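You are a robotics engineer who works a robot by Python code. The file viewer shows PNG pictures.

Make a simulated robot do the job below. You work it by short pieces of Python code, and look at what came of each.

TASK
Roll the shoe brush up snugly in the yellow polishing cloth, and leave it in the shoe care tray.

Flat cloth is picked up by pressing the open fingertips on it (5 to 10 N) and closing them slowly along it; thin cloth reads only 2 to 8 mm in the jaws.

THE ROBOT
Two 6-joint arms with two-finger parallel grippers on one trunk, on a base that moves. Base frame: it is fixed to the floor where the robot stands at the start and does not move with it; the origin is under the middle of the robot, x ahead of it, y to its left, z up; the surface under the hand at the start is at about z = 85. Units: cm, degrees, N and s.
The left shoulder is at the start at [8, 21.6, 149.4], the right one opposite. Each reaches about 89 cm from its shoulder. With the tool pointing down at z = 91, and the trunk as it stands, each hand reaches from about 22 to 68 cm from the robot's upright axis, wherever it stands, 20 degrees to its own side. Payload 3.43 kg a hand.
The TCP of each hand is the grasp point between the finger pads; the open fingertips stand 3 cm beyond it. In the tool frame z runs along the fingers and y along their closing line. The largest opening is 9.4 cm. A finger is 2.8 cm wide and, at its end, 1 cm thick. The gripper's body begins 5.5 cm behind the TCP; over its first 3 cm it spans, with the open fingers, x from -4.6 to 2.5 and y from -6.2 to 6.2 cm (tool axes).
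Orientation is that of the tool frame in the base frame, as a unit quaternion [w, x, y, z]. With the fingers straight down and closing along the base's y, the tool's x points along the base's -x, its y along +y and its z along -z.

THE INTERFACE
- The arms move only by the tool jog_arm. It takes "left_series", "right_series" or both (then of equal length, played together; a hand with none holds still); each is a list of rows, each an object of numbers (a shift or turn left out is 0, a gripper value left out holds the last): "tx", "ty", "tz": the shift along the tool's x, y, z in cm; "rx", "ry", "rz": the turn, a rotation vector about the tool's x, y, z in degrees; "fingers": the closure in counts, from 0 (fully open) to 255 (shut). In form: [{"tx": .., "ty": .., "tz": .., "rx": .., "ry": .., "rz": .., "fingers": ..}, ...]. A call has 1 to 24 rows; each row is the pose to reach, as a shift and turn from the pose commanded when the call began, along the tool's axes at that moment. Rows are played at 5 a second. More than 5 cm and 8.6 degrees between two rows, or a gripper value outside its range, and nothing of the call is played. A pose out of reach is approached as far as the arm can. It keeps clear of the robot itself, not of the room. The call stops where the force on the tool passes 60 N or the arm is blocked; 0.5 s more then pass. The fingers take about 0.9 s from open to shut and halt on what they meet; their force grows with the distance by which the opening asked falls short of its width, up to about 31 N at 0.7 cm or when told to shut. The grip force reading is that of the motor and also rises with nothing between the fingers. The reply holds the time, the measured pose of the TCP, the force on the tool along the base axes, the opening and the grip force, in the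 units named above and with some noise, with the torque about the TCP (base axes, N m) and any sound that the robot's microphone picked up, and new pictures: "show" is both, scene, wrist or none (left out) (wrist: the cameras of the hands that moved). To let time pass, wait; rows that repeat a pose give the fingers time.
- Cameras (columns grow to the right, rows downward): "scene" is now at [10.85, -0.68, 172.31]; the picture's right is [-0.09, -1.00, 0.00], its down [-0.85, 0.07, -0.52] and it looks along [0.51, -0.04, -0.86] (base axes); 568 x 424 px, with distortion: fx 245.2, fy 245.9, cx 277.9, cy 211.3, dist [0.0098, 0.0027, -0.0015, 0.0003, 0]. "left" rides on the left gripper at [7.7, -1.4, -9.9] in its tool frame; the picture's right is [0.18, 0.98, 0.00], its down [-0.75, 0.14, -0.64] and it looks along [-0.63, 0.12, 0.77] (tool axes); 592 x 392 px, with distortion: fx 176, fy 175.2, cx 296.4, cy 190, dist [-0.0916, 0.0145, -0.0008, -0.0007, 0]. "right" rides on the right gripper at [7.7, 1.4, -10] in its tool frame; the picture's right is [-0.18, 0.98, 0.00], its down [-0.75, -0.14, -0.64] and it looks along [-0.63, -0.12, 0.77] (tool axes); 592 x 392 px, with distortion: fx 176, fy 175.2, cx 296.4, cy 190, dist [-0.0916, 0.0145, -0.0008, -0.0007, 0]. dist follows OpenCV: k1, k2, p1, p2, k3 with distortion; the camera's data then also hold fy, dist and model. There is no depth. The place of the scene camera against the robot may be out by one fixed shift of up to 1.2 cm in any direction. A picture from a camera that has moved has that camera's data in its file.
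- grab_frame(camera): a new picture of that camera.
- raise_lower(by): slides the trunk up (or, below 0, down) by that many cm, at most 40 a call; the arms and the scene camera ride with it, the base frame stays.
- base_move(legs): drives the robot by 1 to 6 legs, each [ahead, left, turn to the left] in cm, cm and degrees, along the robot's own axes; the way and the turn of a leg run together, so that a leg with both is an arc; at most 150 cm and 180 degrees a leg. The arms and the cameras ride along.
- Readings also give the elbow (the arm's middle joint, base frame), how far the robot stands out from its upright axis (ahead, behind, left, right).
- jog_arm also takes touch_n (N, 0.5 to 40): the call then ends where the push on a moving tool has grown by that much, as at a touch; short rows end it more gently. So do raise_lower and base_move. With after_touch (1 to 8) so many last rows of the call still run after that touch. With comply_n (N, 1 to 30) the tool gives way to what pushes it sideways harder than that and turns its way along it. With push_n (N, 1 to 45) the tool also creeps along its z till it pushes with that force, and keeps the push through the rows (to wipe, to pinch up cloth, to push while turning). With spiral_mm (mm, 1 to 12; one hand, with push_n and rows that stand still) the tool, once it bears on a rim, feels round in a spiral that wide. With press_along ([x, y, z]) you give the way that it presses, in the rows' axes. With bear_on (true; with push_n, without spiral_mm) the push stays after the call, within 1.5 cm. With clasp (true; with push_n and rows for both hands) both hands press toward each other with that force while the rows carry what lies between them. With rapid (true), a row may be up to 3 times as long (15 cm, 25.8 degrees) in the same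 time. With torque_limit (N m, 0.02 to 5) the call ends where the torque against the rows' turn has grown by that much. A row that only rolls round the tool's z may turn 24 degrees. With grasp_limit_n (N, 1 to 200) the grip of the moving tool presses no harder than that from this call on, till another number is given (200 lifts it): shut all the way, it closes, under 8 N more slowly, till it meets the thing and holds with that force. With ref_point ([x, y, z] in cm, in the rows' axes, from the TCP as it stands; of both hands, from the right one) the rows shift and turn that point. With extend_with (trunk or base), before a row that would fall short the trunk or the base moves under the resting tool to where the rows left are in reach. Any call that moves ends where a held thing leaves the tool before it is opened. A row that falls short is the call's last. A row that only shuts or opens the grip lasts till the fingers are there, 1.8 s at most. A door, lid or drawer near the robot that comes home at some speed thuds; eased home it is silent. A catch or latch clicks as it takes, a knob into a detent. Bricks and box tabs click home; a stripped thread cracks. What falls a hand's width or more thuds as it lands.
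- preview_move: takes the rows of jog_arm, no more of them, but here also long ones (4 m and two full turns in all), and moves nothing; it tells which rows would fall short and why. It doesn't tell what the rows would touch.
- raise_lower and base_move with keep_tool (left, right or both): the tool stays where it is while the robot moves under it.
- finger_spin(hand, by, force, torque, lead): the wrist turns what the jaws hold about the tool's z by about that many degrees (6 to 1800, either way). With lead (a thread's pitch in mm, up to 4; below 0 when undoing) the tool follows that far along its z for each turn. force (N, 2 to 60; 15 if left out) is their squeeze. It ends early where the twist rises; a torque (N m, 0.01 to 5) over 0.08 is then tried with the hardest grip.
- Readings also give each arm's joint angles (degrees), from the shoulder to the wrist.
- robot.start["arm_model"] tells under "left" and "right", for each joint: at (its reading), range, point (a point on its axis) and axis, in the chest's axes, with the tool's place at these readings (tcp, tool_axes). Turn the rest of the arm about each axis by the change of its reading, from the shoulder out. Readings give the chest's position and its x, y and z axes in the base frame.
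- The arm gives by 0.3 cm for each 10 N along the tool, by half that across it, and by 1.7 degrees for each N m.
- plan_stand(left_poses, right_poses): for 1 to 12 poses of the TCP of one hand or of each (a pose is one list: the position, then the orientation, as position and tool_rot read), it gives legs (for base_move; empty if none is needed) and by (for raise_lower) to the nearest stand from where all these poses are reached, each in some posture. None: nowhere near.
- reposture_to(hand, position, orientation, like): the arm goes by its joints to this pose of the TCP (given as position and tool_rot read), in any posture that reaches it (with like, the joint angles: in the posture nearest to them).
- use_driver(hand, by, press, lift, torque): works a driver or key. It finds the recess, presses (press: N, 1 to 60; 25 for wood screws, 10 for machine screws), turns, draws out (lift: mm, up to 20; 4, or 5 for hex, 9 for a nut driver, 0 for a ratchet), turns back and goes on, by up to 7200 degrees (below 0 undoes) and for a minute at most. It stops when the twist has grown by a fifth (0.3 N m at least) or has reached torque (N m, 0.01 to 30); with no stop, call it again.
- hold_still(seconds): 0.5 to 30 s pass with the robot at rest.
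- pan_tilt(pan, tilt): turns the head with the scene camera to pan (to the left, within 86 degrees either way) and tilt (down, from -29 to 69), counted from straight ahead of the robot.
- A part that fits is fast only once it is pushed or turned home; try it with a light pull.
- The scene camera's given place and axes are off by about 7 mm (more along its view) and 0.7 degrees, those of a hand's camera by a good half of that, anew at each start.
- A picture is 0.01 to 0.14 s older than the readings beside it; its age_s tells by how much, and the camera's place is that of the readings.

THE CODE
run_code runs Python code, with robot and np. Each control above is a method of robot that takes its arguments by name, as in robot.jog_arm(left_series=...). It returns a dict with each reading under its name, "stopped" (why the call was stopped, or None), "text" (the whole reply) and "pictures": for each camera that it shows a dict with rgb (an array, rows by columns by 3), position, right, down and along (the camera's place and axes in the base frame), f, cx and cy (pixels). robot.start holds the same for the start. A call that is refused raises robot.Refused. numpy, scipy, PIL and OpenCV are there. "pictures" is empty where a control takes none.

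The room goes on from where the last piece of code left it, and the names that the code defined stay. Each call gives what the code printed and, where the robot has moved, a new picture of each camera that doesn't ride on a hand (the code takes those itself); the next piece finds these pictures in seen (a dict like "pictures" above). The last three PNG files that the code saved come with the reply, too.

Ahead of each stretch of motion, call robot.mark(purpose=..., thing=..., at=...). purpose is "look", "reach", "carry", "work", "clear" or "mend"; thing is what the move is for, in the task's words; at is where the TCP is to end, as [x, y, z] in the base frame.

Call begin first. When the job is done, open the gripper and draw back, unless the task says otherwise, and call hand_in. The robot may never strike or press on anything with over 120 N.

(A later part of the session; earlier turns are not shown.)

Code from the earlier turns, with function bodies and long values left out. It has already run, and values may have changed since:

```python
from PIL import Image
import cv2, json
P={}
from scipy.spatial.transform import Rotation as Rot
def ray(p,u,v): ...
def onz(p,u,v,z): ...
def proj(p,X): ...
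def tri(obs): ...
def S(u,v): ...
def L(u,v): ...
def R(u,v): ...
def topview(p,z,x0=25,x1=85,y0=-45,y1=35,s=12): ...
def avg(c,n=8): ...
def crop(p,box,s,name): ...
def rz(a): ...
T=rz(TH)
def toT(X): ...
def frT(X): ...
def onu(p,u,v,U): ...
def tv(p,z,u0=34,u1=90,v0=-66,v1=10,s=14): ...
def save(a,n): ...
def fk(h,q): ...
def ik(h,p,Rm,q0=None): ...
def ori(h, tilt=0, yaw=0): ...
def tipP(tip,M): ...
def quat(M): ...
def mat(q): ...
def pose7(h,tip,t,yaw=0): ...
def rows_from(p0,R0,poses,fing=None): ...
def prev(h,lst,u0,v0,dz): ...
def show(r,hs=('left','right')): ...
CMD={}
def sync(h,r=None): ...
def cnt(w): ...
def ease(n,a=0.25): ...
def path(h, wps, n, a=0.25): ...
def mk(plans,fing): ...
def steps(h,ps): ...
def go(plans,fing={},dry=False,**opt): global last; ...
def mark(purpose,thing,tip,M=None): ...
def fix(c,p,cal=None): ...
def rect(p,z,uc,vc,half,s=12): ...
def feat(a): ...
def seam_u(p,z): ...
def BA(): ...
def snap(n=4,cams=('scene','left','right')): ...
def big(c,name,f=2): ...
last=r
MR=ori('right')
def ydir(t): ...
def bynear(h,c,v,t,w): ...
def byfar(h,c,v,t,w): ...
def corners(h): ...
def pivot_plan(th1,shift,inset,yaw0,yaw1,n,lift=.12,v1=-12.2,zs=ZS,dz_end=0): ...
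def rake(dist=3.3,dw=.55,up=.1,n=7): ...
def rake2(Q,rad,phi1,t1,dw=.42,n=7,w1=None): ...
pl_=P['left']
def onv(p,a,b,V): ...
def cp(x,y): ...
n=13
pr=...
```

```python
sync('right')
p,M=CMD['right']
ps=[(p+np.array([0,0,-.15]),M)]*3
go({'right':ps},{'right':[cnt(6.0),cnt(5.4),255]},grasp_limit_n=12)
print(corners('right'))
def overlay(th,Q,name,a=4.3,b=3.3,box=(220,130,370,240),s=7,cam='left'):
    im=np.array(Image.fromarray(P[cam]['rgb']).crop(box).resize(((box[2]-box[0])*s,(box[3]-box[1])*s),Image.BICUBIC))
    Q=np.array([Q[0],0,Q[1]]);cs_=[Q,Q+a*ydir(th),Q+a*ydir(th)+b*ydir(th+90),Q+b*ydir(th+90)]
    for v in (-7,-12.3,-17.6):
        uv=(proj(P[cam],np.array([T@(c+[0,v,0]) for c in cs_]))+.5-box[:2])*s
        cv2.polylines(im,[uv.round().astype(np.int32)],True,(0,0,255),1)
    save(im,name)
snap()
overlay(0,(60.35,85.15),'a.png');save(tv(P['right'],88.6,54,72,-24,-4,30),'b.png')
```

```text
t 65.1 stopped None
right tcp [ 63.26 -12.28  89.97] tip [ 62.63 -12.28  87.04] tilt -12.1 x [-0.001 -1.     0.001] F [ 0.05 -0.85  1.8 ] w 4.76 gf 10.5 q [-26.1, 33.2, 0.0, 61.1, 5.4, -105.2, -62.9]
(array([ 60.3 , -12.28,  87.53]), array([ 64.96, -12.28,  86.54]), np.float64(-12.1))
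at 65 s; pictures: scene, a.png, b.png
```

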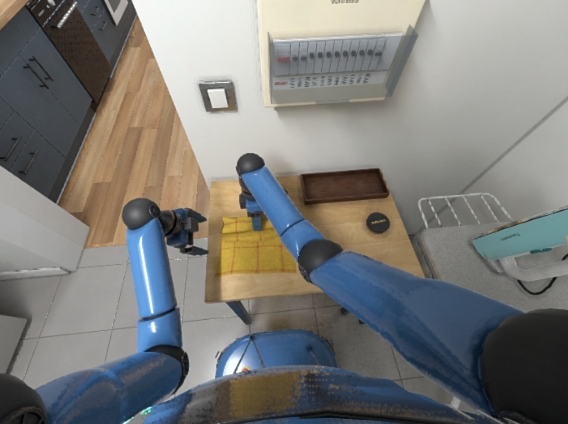

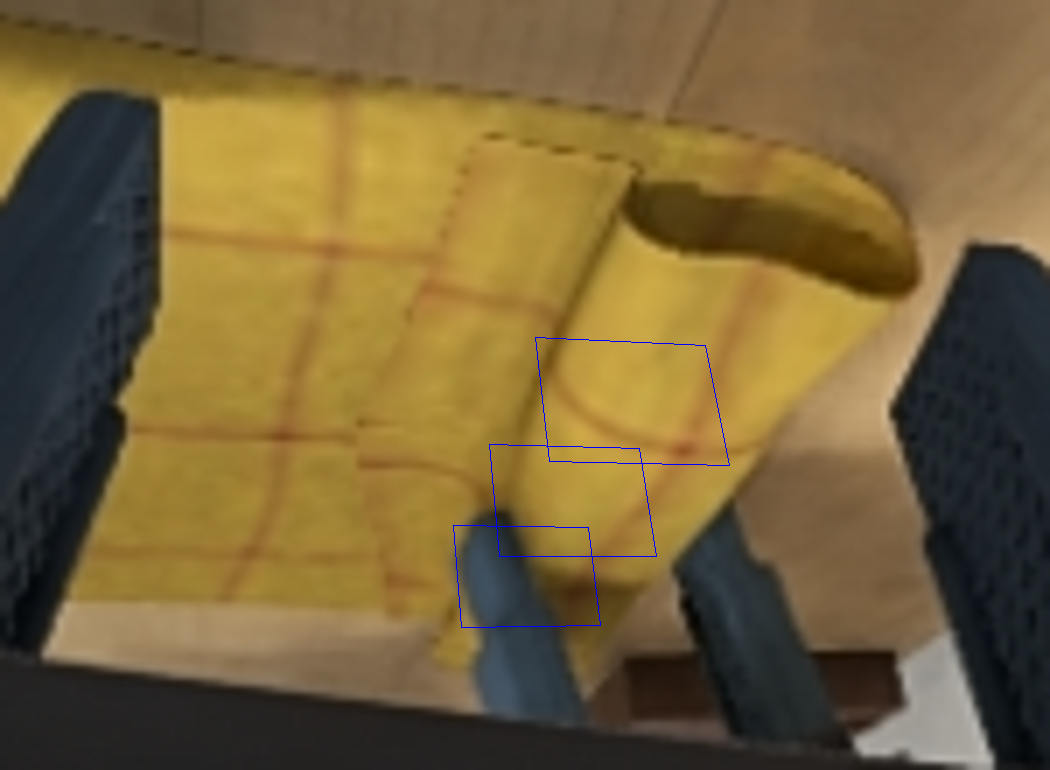

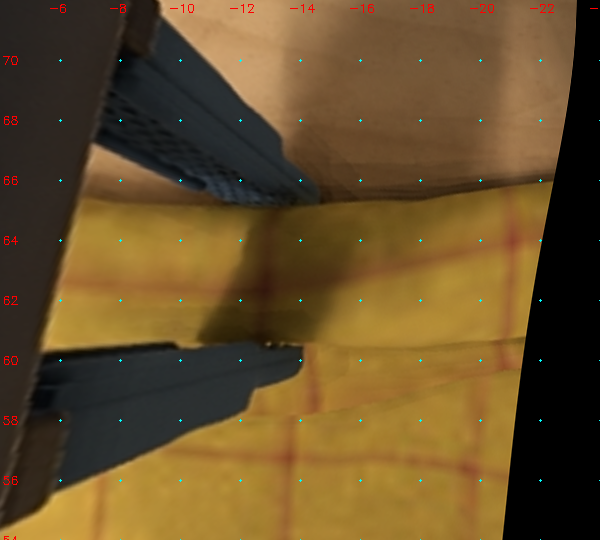

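```python
def turn_about(Q,ang,n,shift=0,mid=.4,end=.2,v1=None):
    p,M=CMD['right'];Q=np.array([Q[0],p[1],Q[1]]);out=[]
    for k in ease(n):
        Rk=Rot.from_euler('y',-ang*k,degrees=True).as_matrix()
        dz=end*min(1,3*k)+(mid-end)*np.sin(np.pi*k)
        out.append((Q+Rk@(p-Q)+np.array([shift*k,0 if v1 is None else (v1-p[1])*k,dz]),Rk@M))
    w=last['right_gripper_width'];p,M=out[-1]
    print('end near outer z',round(float((p+3*M[:,2]+M[:,1]*(w/2+1))[2]),2))
    return out
sync('right')
ps=turn_about((60.65,85.1),60,10,shift=1.5,mid=.4,end=.15)
mark('work','shoe brush in the yellow polishing cloth',ps[-1][0]+3*ps[-1][1][:,2],ps[-1][1])
go({'right':ps})
print(corners('right'))
snap()
overlay(60,(62.15,85.25),'a.png');big('right','b.png')
```

```text
end near outer z 85.42
t 67.8 stopped None
right tcp [ 59.13 -12.25  90.23] tip [ 61.39 -12.24  88.25] tilt 48.6 x [-0.    -1.    -0.007] F [-1.44  0.77  6.8 ] w 4.7 gf 12.7 q [-43.4, -1.0, 0.0, 98.5, -35.1, -62.8, -40.1]
(array([ 59.83, -12.22,  86.48]), array([ 62.94, -12.25,  90.01]), np.float64(48.6))
at 68 s; pictures: scene, a.png, b.png
```

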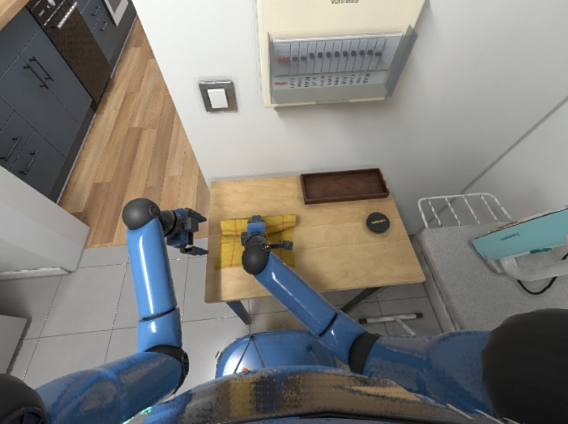

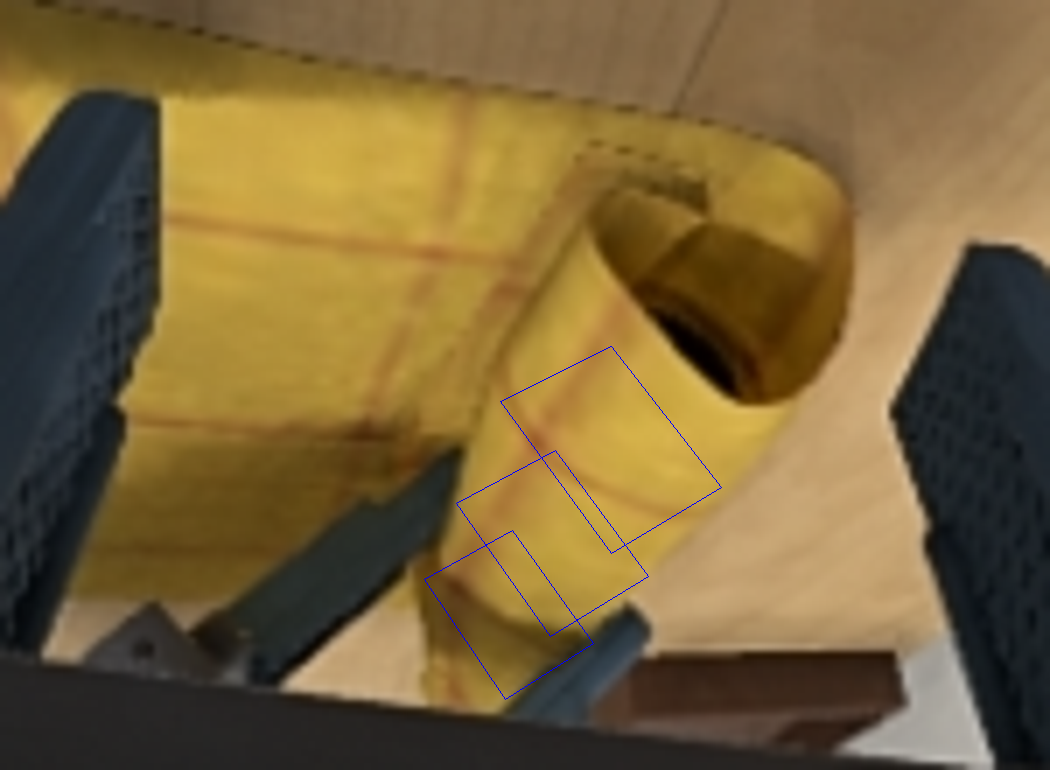

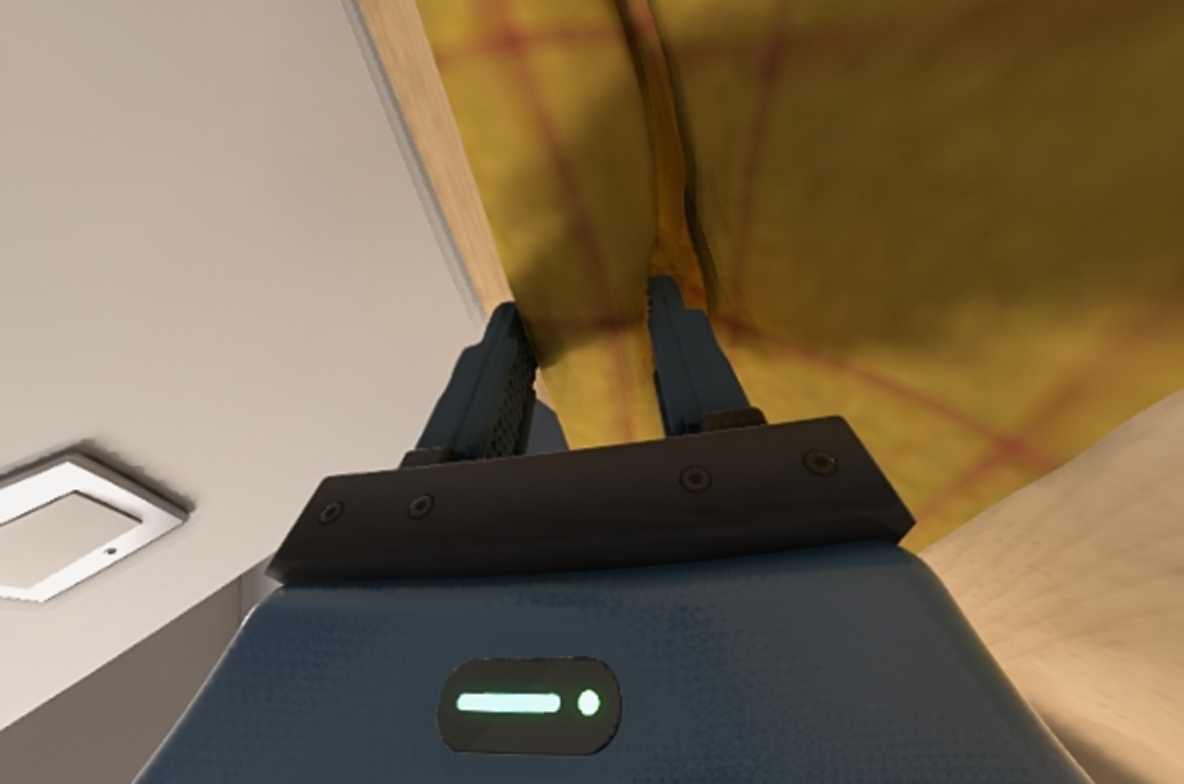

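```python
p,M=CMD['right'];print('cmd F',(p+3*M[:,2]-M[:,1]*5.15/2).round(2))
ps=[(p,M)]+[(p+np.array([-1.5*k,0,.25*np.sin(np.pi/2*k)]),M) for k in ease(4)]
go({'right':ps},{'right':cnt(5.15)})
print(corners('right'))
snap()
overlay(78,(62.15,85.4),'a.png');big('right','b.png')
```

```text
cmd F [ 63.19 -12.28  89.84]
t 70.7 stopped None
right tcp [ 57.61 -12.21  90.02] tip [ 59.85 -12.22  88.01] tilt 48.1 x [-0.007 -1.    -0.002] F [-0.13  0.25  0.8 ] w 5.26 gf 0.1 q [-44.9, -2.4, 0.0, 99.9, -35.8, -64.3, -38.5]
(array([ 58.09, -12.2 ,  86.06]), array([ 61.6 , -12.24,  89.97]), np.float64(48.1))
at 71 s; pictures: scene, a.png, b.png
```

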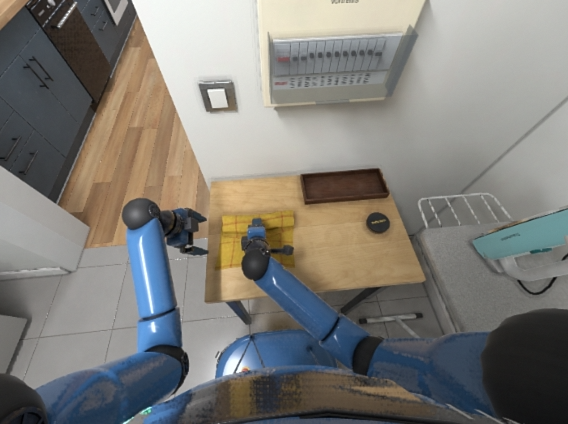

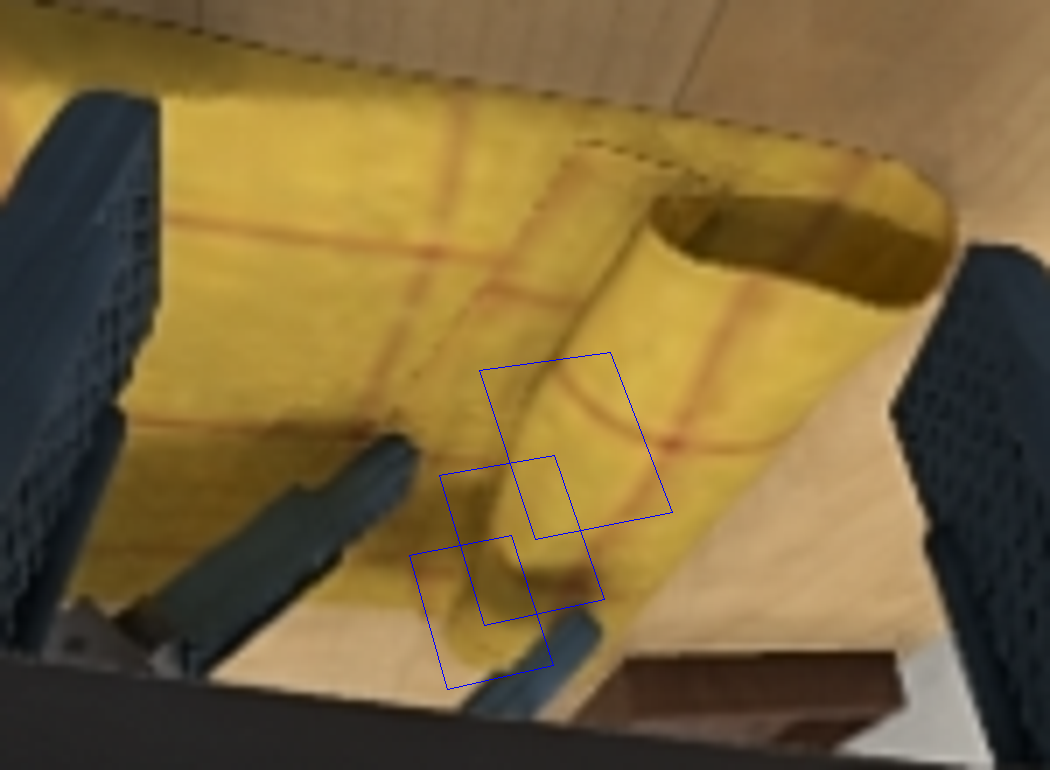

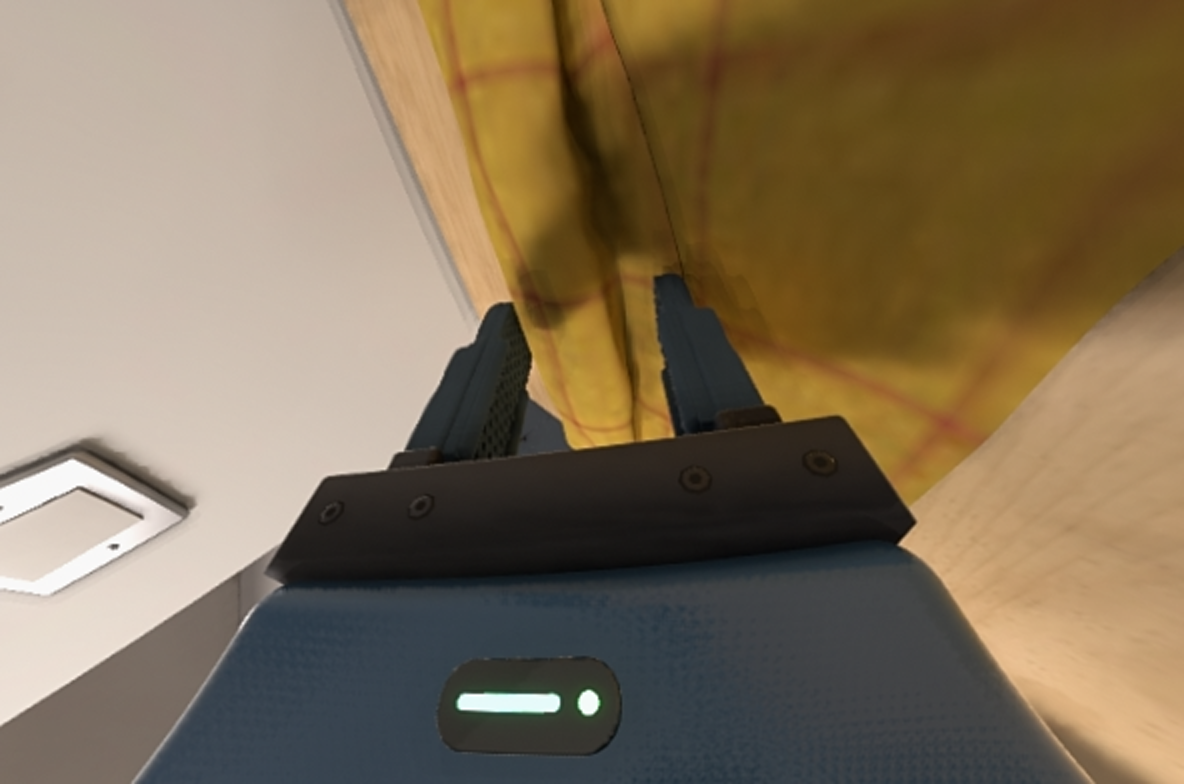

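```python
save(np.vstack([np.hstack([tv(P[c],z,44,72,-27,3,20) for c in ('scene','left')]) for z in (85.2,88.7)]),'c.png')
crop(P['scene'],(200,190,320,290),8,'a.png')
for n,q in dict(r1=(675,445),r2=(590,585)).items():
    for V in (-4.8,-12.6): print(n,V,onv(P['left'],*cp(*q),V))
# left end of the tube, taken to lie at v=0
print([tuple(onv(P['left'],*cp(*q),0.0)[[0,2]]) for q in [(585,142),(640,155),(700,183),(660,200),(652,225),(690,258),(760,275),(830,295),(900,308),(945,280),(958,230),(930,180),(860,150),(680,112),(465,78)]])
```

```text
r1 -4.8 [62.42 -4.8  89.11]
r1 -12.6 [ 65.88 -12.6   84.79]
r2 -4.8 [60.19 -4.8  92.24]
r2 -12.6 [ 62.81 -12.6   89.09]
[(np.float64(59.55), np.float64(85.4)), (np.float64(60.6), np.float64(85.59)), (np.float64(61.71), np.float64(86.15)), (np.float64(60.83), np.float64(86.65)), (np.float64(60.59), np.float64(87.25)), (np.float64(61.2), np.float64(87.94)), (np.float64(62.51), np.float64(88.2)), (np.float64(63.83), np.float64(88.54)), (np.float64(65.23), np.float64(88.72)), (np.float64(66.41), np.float64(87.99)), (np.float64(67.09), np.float64(86.71)), (np.float64(66.82), np.float64(85.47)), (np.float64(65.38), np.float64(84.86)), (np.float64(61.6), np.float64(84.37)), (np.float64(57.38), np.float64(84.08))]
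at 71 s; pictures: c.png, a.png
```

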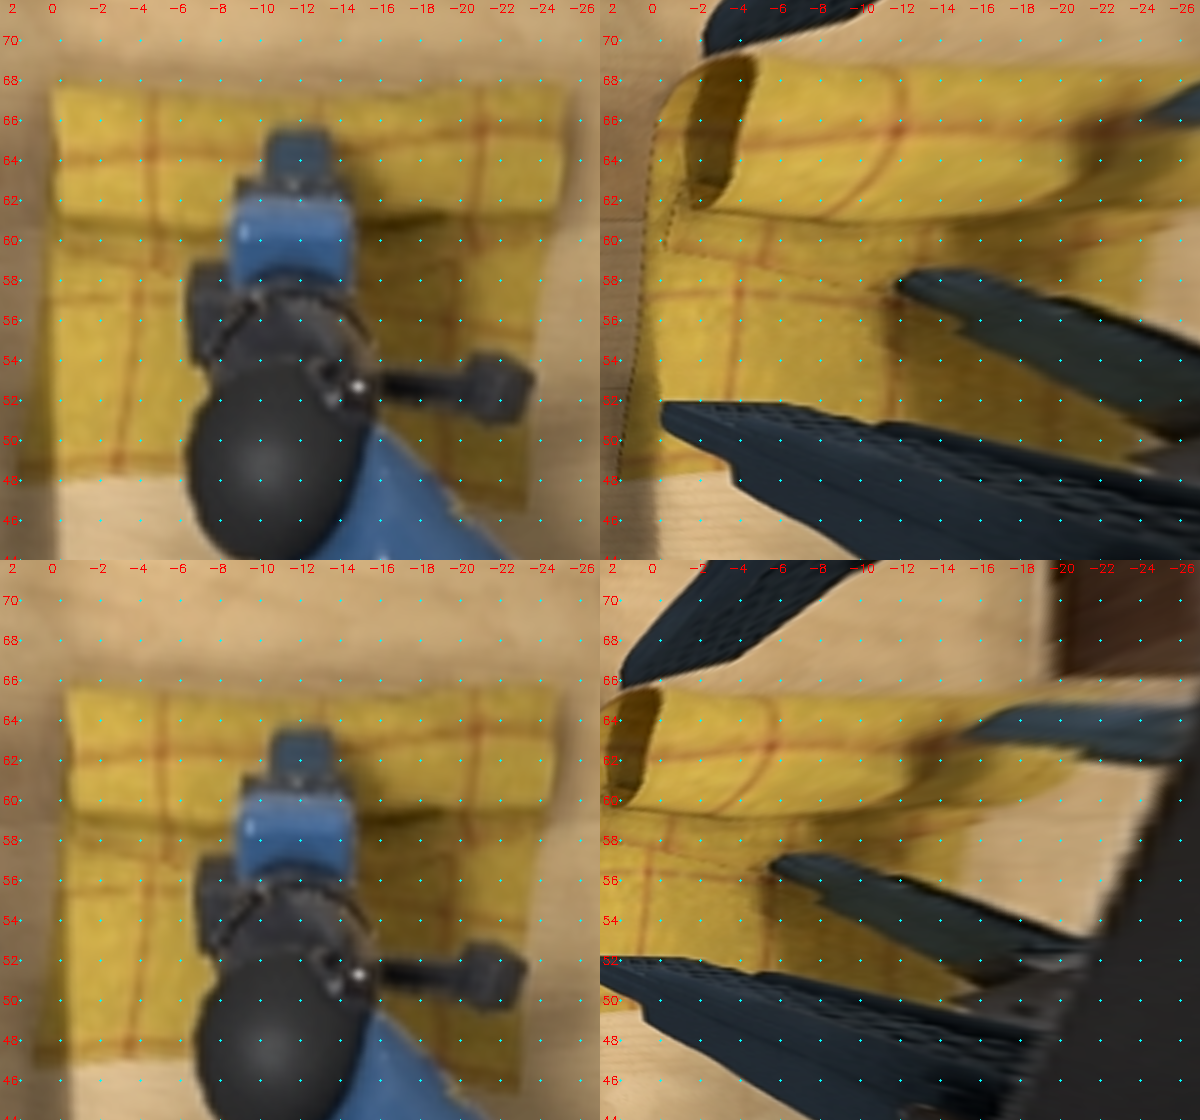

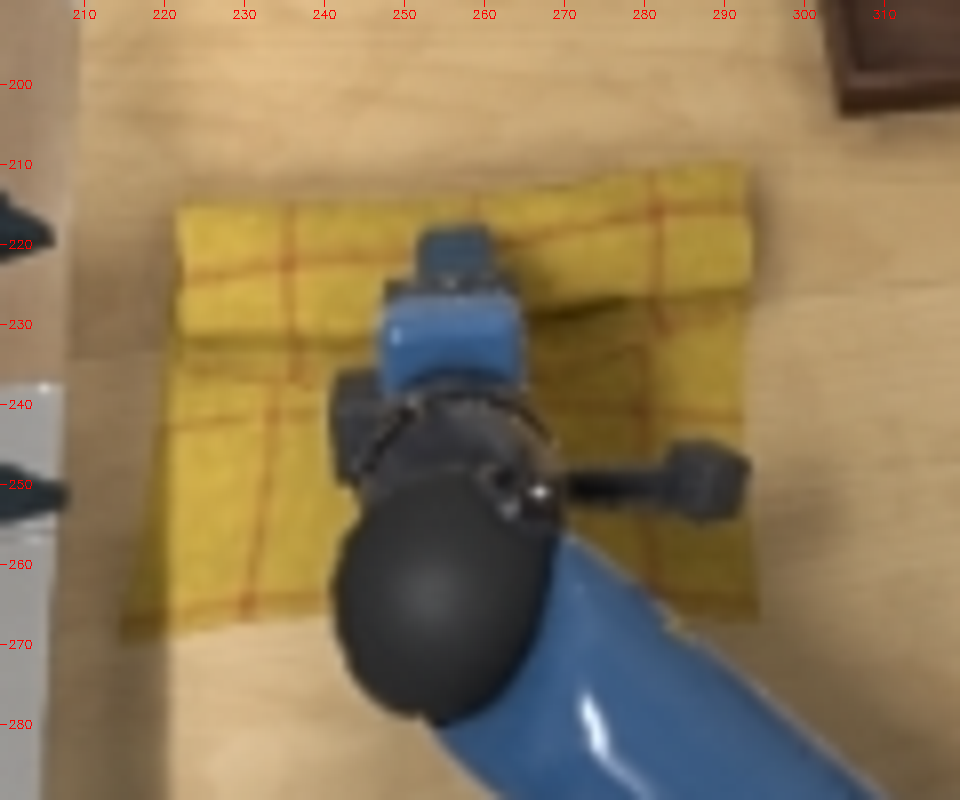

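```python
sync('right')
cn,cf,t0=corners('right')
mark('mend','yellow polishing cloth',(58.6,-12.3,89.5))
n=8;ps=[byfar('right',(cf[0]+(62.0-cf[0])*k,cf[2]+.35*np.sin(np.pi*k)+(89.6-cf[2])*k),-12.3,t0*(1-k),5.26+1.6*k) for k in ease(n)]
print(steps('right',ps))
go({'right':ps},{'right':[cnt(5.7),cnt(6.1),cnt(6.5)]+[cnt(6.85)]*(n-3)})
print(corners('right'))
snap()
overlay(0,(60.9,85.15),'a.png');save(np.hstack([tv(P['right'],z,50,72,-24,-2,26) for z in (85.2,88.6)]),'b.png');big('right','c.png')
```

```text
(np.float64(0.51), np.float64(7.34))
t 72.6 stopped None
right tcp [ 58.78 -12.48  92.52] tip [ 58.77 -12.49  89.52] tilt -0.2 x [ 0.006 -1.     0.002] F [ 0.41 -0.02 -0.5 ] w 6.86 gf 0.2 q [-30.7, 19.6, 0.0, 88.7, -0.1, -108.5, -59.6]
(array([ 55.34, -12.51,  89.53]), array([ 62.2 , -12.47,  89.51]), np.float64(-0.2))
at 73 s; pictures: scene, a.png, b.png, c.png
```

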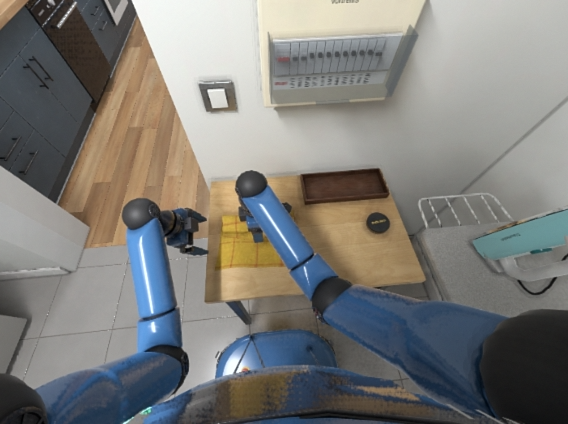

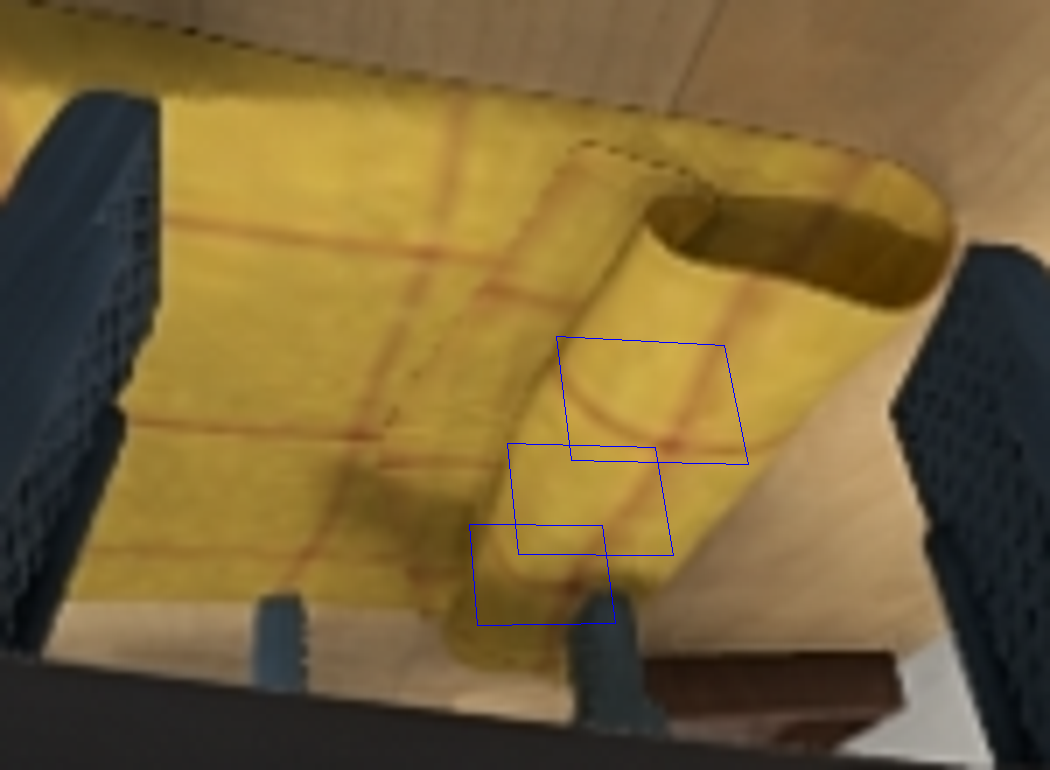

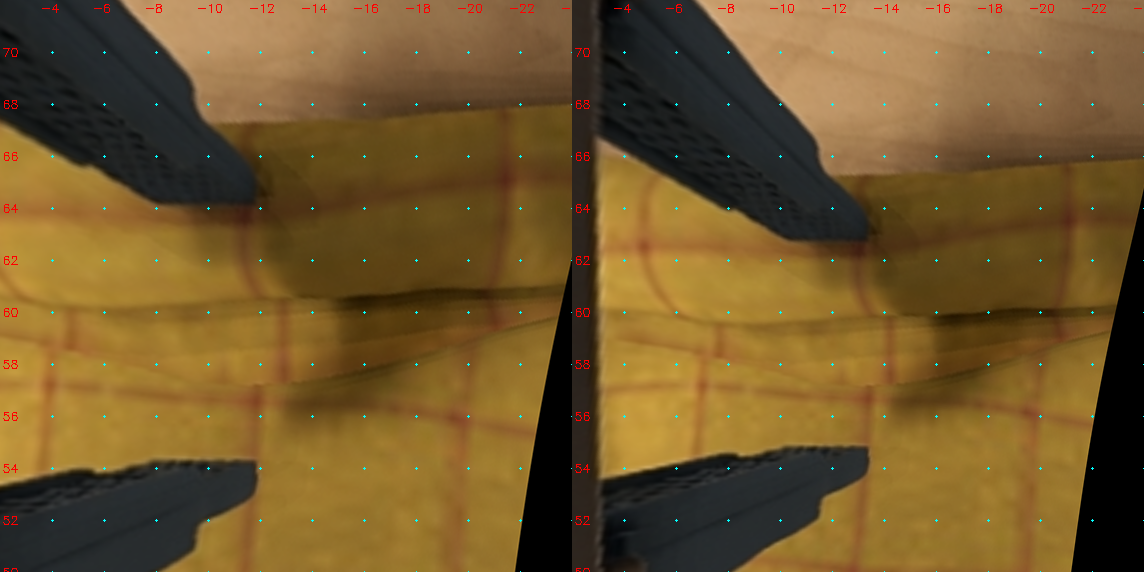

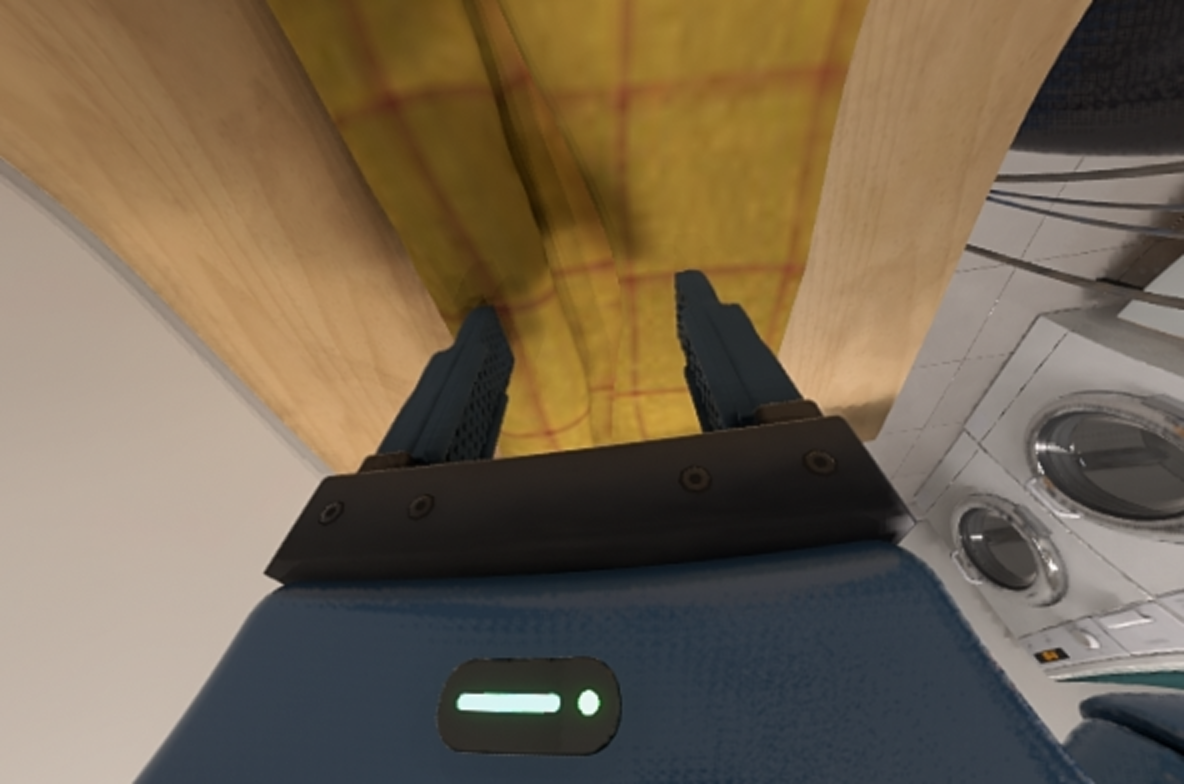

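```python
sync('right')
p,M=CMD['right']
ps=[(p+np.array([-.2,0,-.35]),M),(p+np.array([-.3,0,-.55]),M)]+[(p+np.array([-.3,0,-.55]),M)]*2+[(p+np.array([-.3+3.1*k,0,-.55]),M) for k in ease(8)]
mark('mend','yellow polishing cloth',(61.6,-12.4,88.7))
go({'right':ps},push_n=2)
print(corners('right'))
snap()
overlay(0,(61.0,85.15),'a.png');save(np.hstack([tv(P['right'],z,50,72,-24,-2,26) for z in (85.2,88.6)]),'b.png');big('right','c.png')
```

```text
t 75.4 stopped None
right tcp [ 61.52 -12.34  91.62] tip [ 61.52 -12.35  88.62] tilt -0.0 x [ 0.006 -1.     0.003] F [-0.21 -0.67 -0.7 ] w 6.86 gf 0.0 q [-29.1, 23.3, 0.0, 81.4, -0.2, -104.8, -61.2]
(array([ 58.09, -12.37,  88.62]), array([ 64.95, -12.33,  88.62]), np.float64(-0.0))
at 75 s; pictures: scene, a.png, b.png, c.png
```

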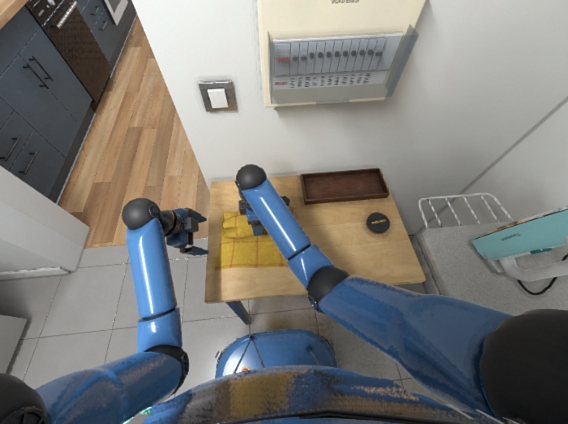

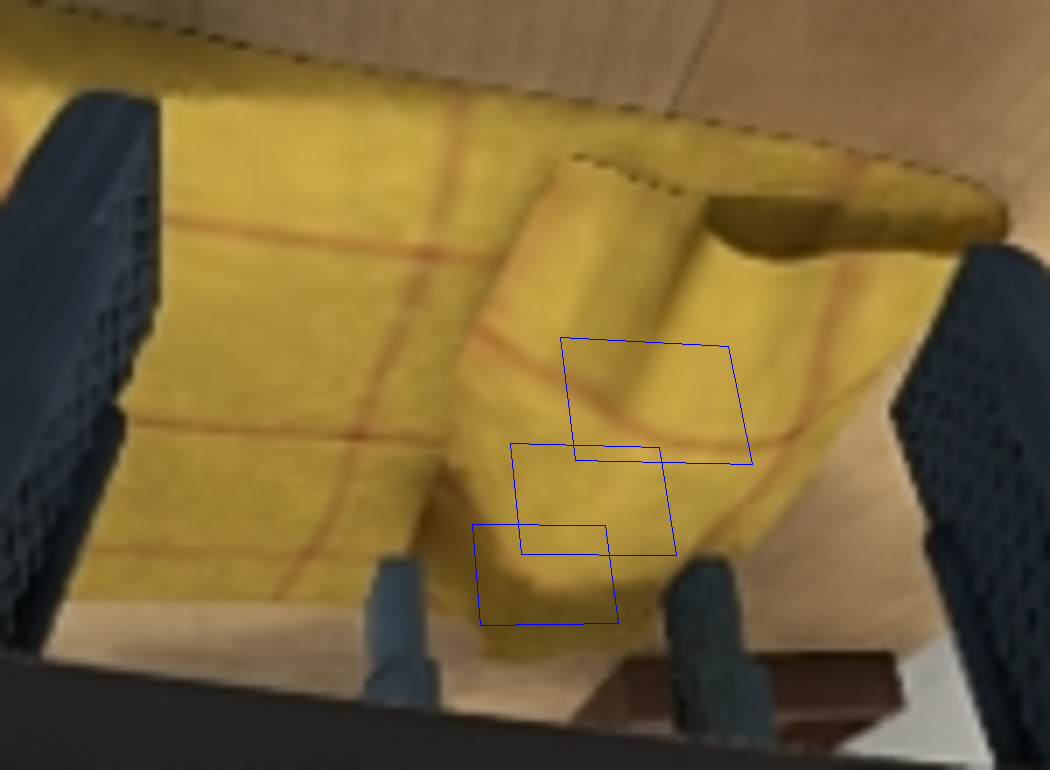

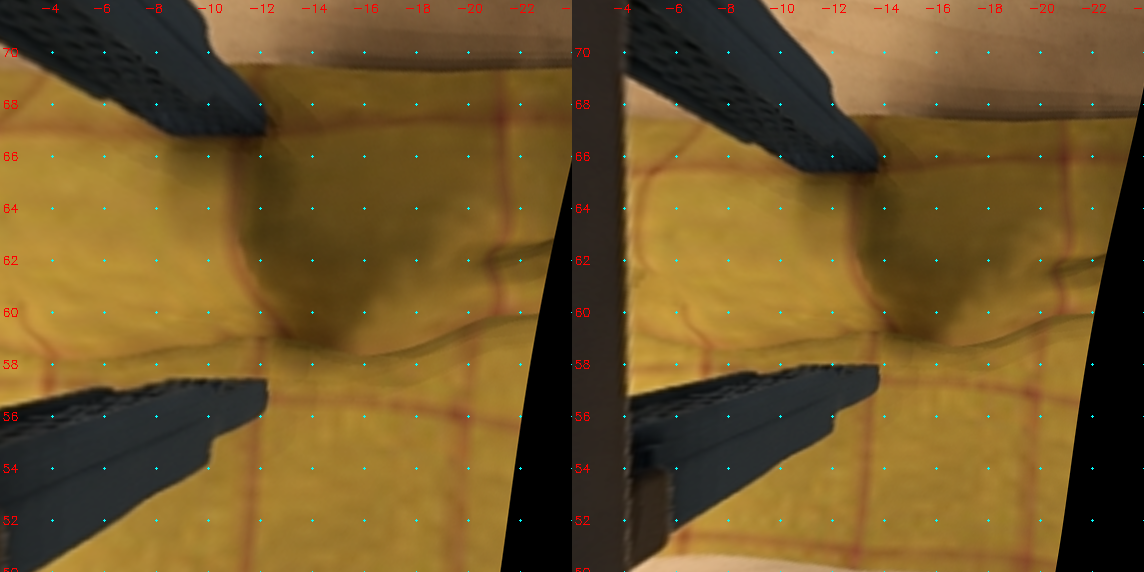

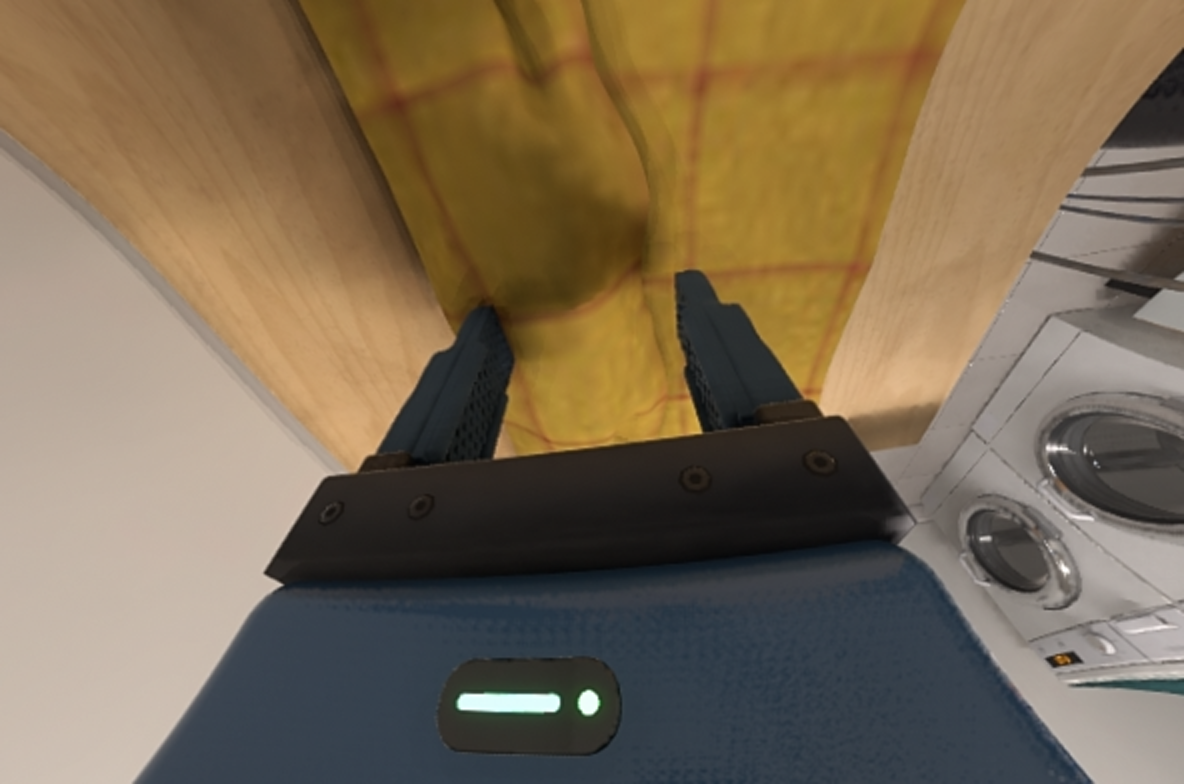

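```python
sync('right')
p,M=CMD['right'];tip=p+3*M[:,2]
mark('mend','shoe brush in the yellow polishing cloth',(63.1,-12.4,87.5))
ps=path('right',[(tip+[.2,0,.35],MR),(tip+[1.15,0,.3],MR),(tip+[1.4,0,-1.1],MR)],6)
go({'right':ps})
print(corners('right'))
snap(cams=('left','right'))
save(np.hstack([tv(P['right'],z,50,72,-24,-2,26) for z in (85.2,88.6)]),'b.png');overlay(0,(61.0,85.15),'a.png')
```

```text
t 76.9 stopped None
right tcp [ 62.8  -12.37  90.38] tip [ 62.8  -12.35  87.38] tilt -0.0 x [-0.003 -1.    -0.004] F [ 0.92 -0.08 -0.4 ] w 6.86 gf 0.1 q [-28.2, 24.9, 0.0, 76.7, 0.3, -101.5, -61.5]
(array([ 59.37, -12.34,  87.38]), array([ 66.23, -12.36,  87.38]), np.float64(-0.0))
at 77 s; pictures: scene, b.png, a.png
```

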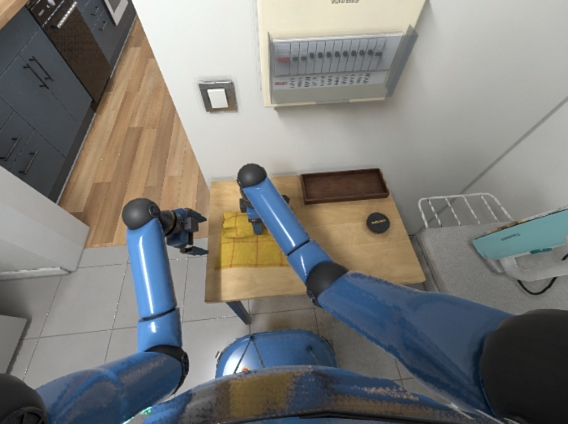

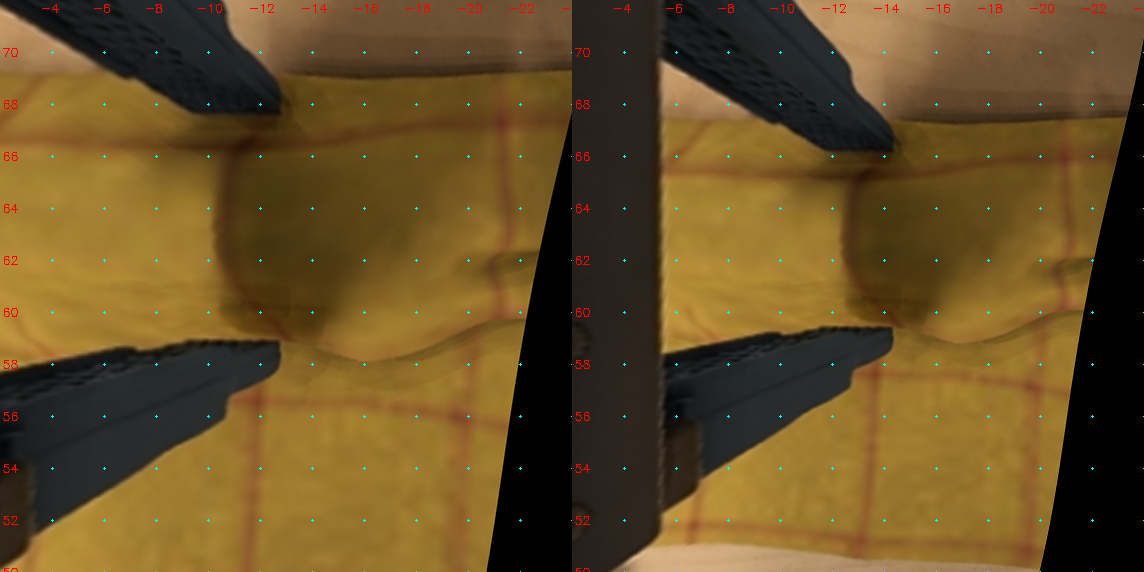

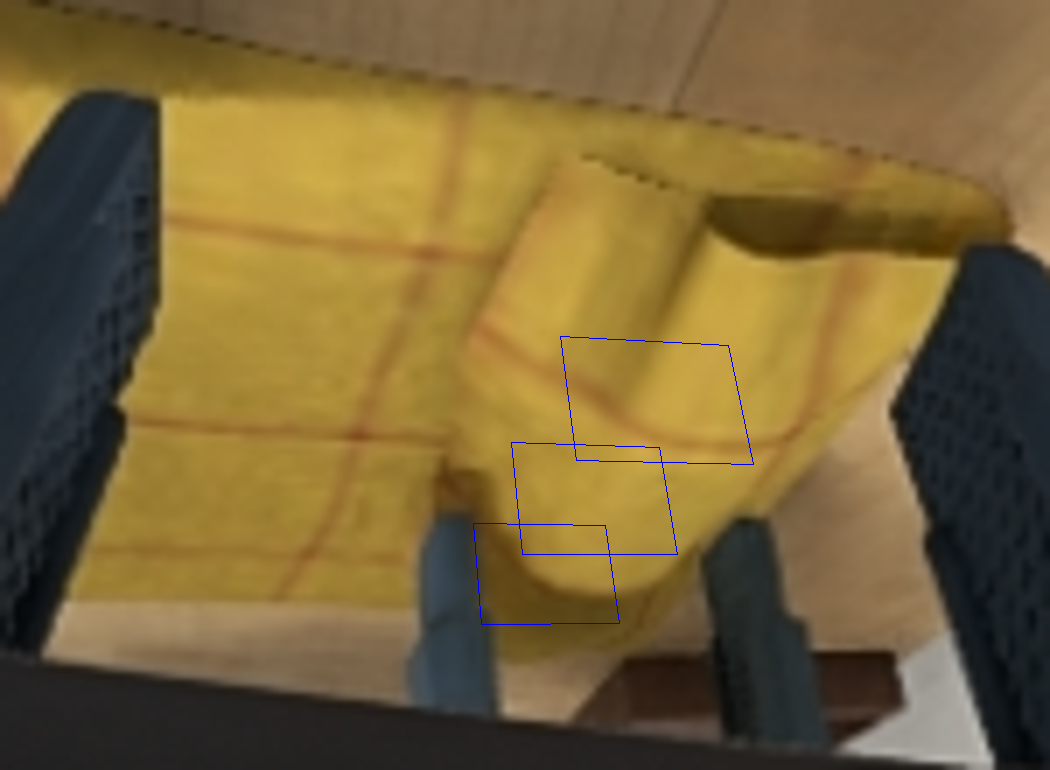

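```python
sync('right')
p,M=CMD['right']
go({'right':[(p+np.array([.15,0,0]),M)]*3},{'right':[cnt(6.0),cnt(5.3),255]},grasp_limit_n=12)
if 4.3<last['right_gripper_width']<5.1:
    sync('right');p,M=CMD['right'];tip=p+3*M[:,2]
    mark('mend','shoe brush in the yellow polishing cloth',tip+[5,0,0])
    ps=path('right',[(tip+[.6,0,.55],MR),(tip+[4.3,0,.55],MR),(tip+[5,0,.12],MR)],9)
    go({'right':ps})
snap()
save(np.hstack([tv(P[c],85.2,44,76,-27,3,20) for c in ('scene','right')]),'b.png');overlay(0,(toT(last['right_position'])[0]-2.15,85.15),'a.png',box=(240,130,390,240))
```

```text
t 78.8 stopped None
right tcp [ 63.04 -12.35  90.54] tip [ 63.04 -12.34  87.54] tilt -0.0 x [-0.003 -1.    -0.004] F [ 0.33 -0.94  0.4 ] w 4.54 gf 10.6 q [-28.1, 25.4, 0.0, 76.1, 0.3, -101.4, -61.6]
t 81.1 stopped None
right tcp [ 68.01 -12.3   90.64] tip [ 68.01 -12.31  87.64] tilt -0.0 x [ 0.001 -1.     0.003] F [-0.34 -0.73  0.  ] w 4.54 gf 11.1 q [-25.7, 33.9, 0.0, 62.1, 0.0, -96.2, -64.4]
at 81 s; pictures: scene, b.png, a.png
```

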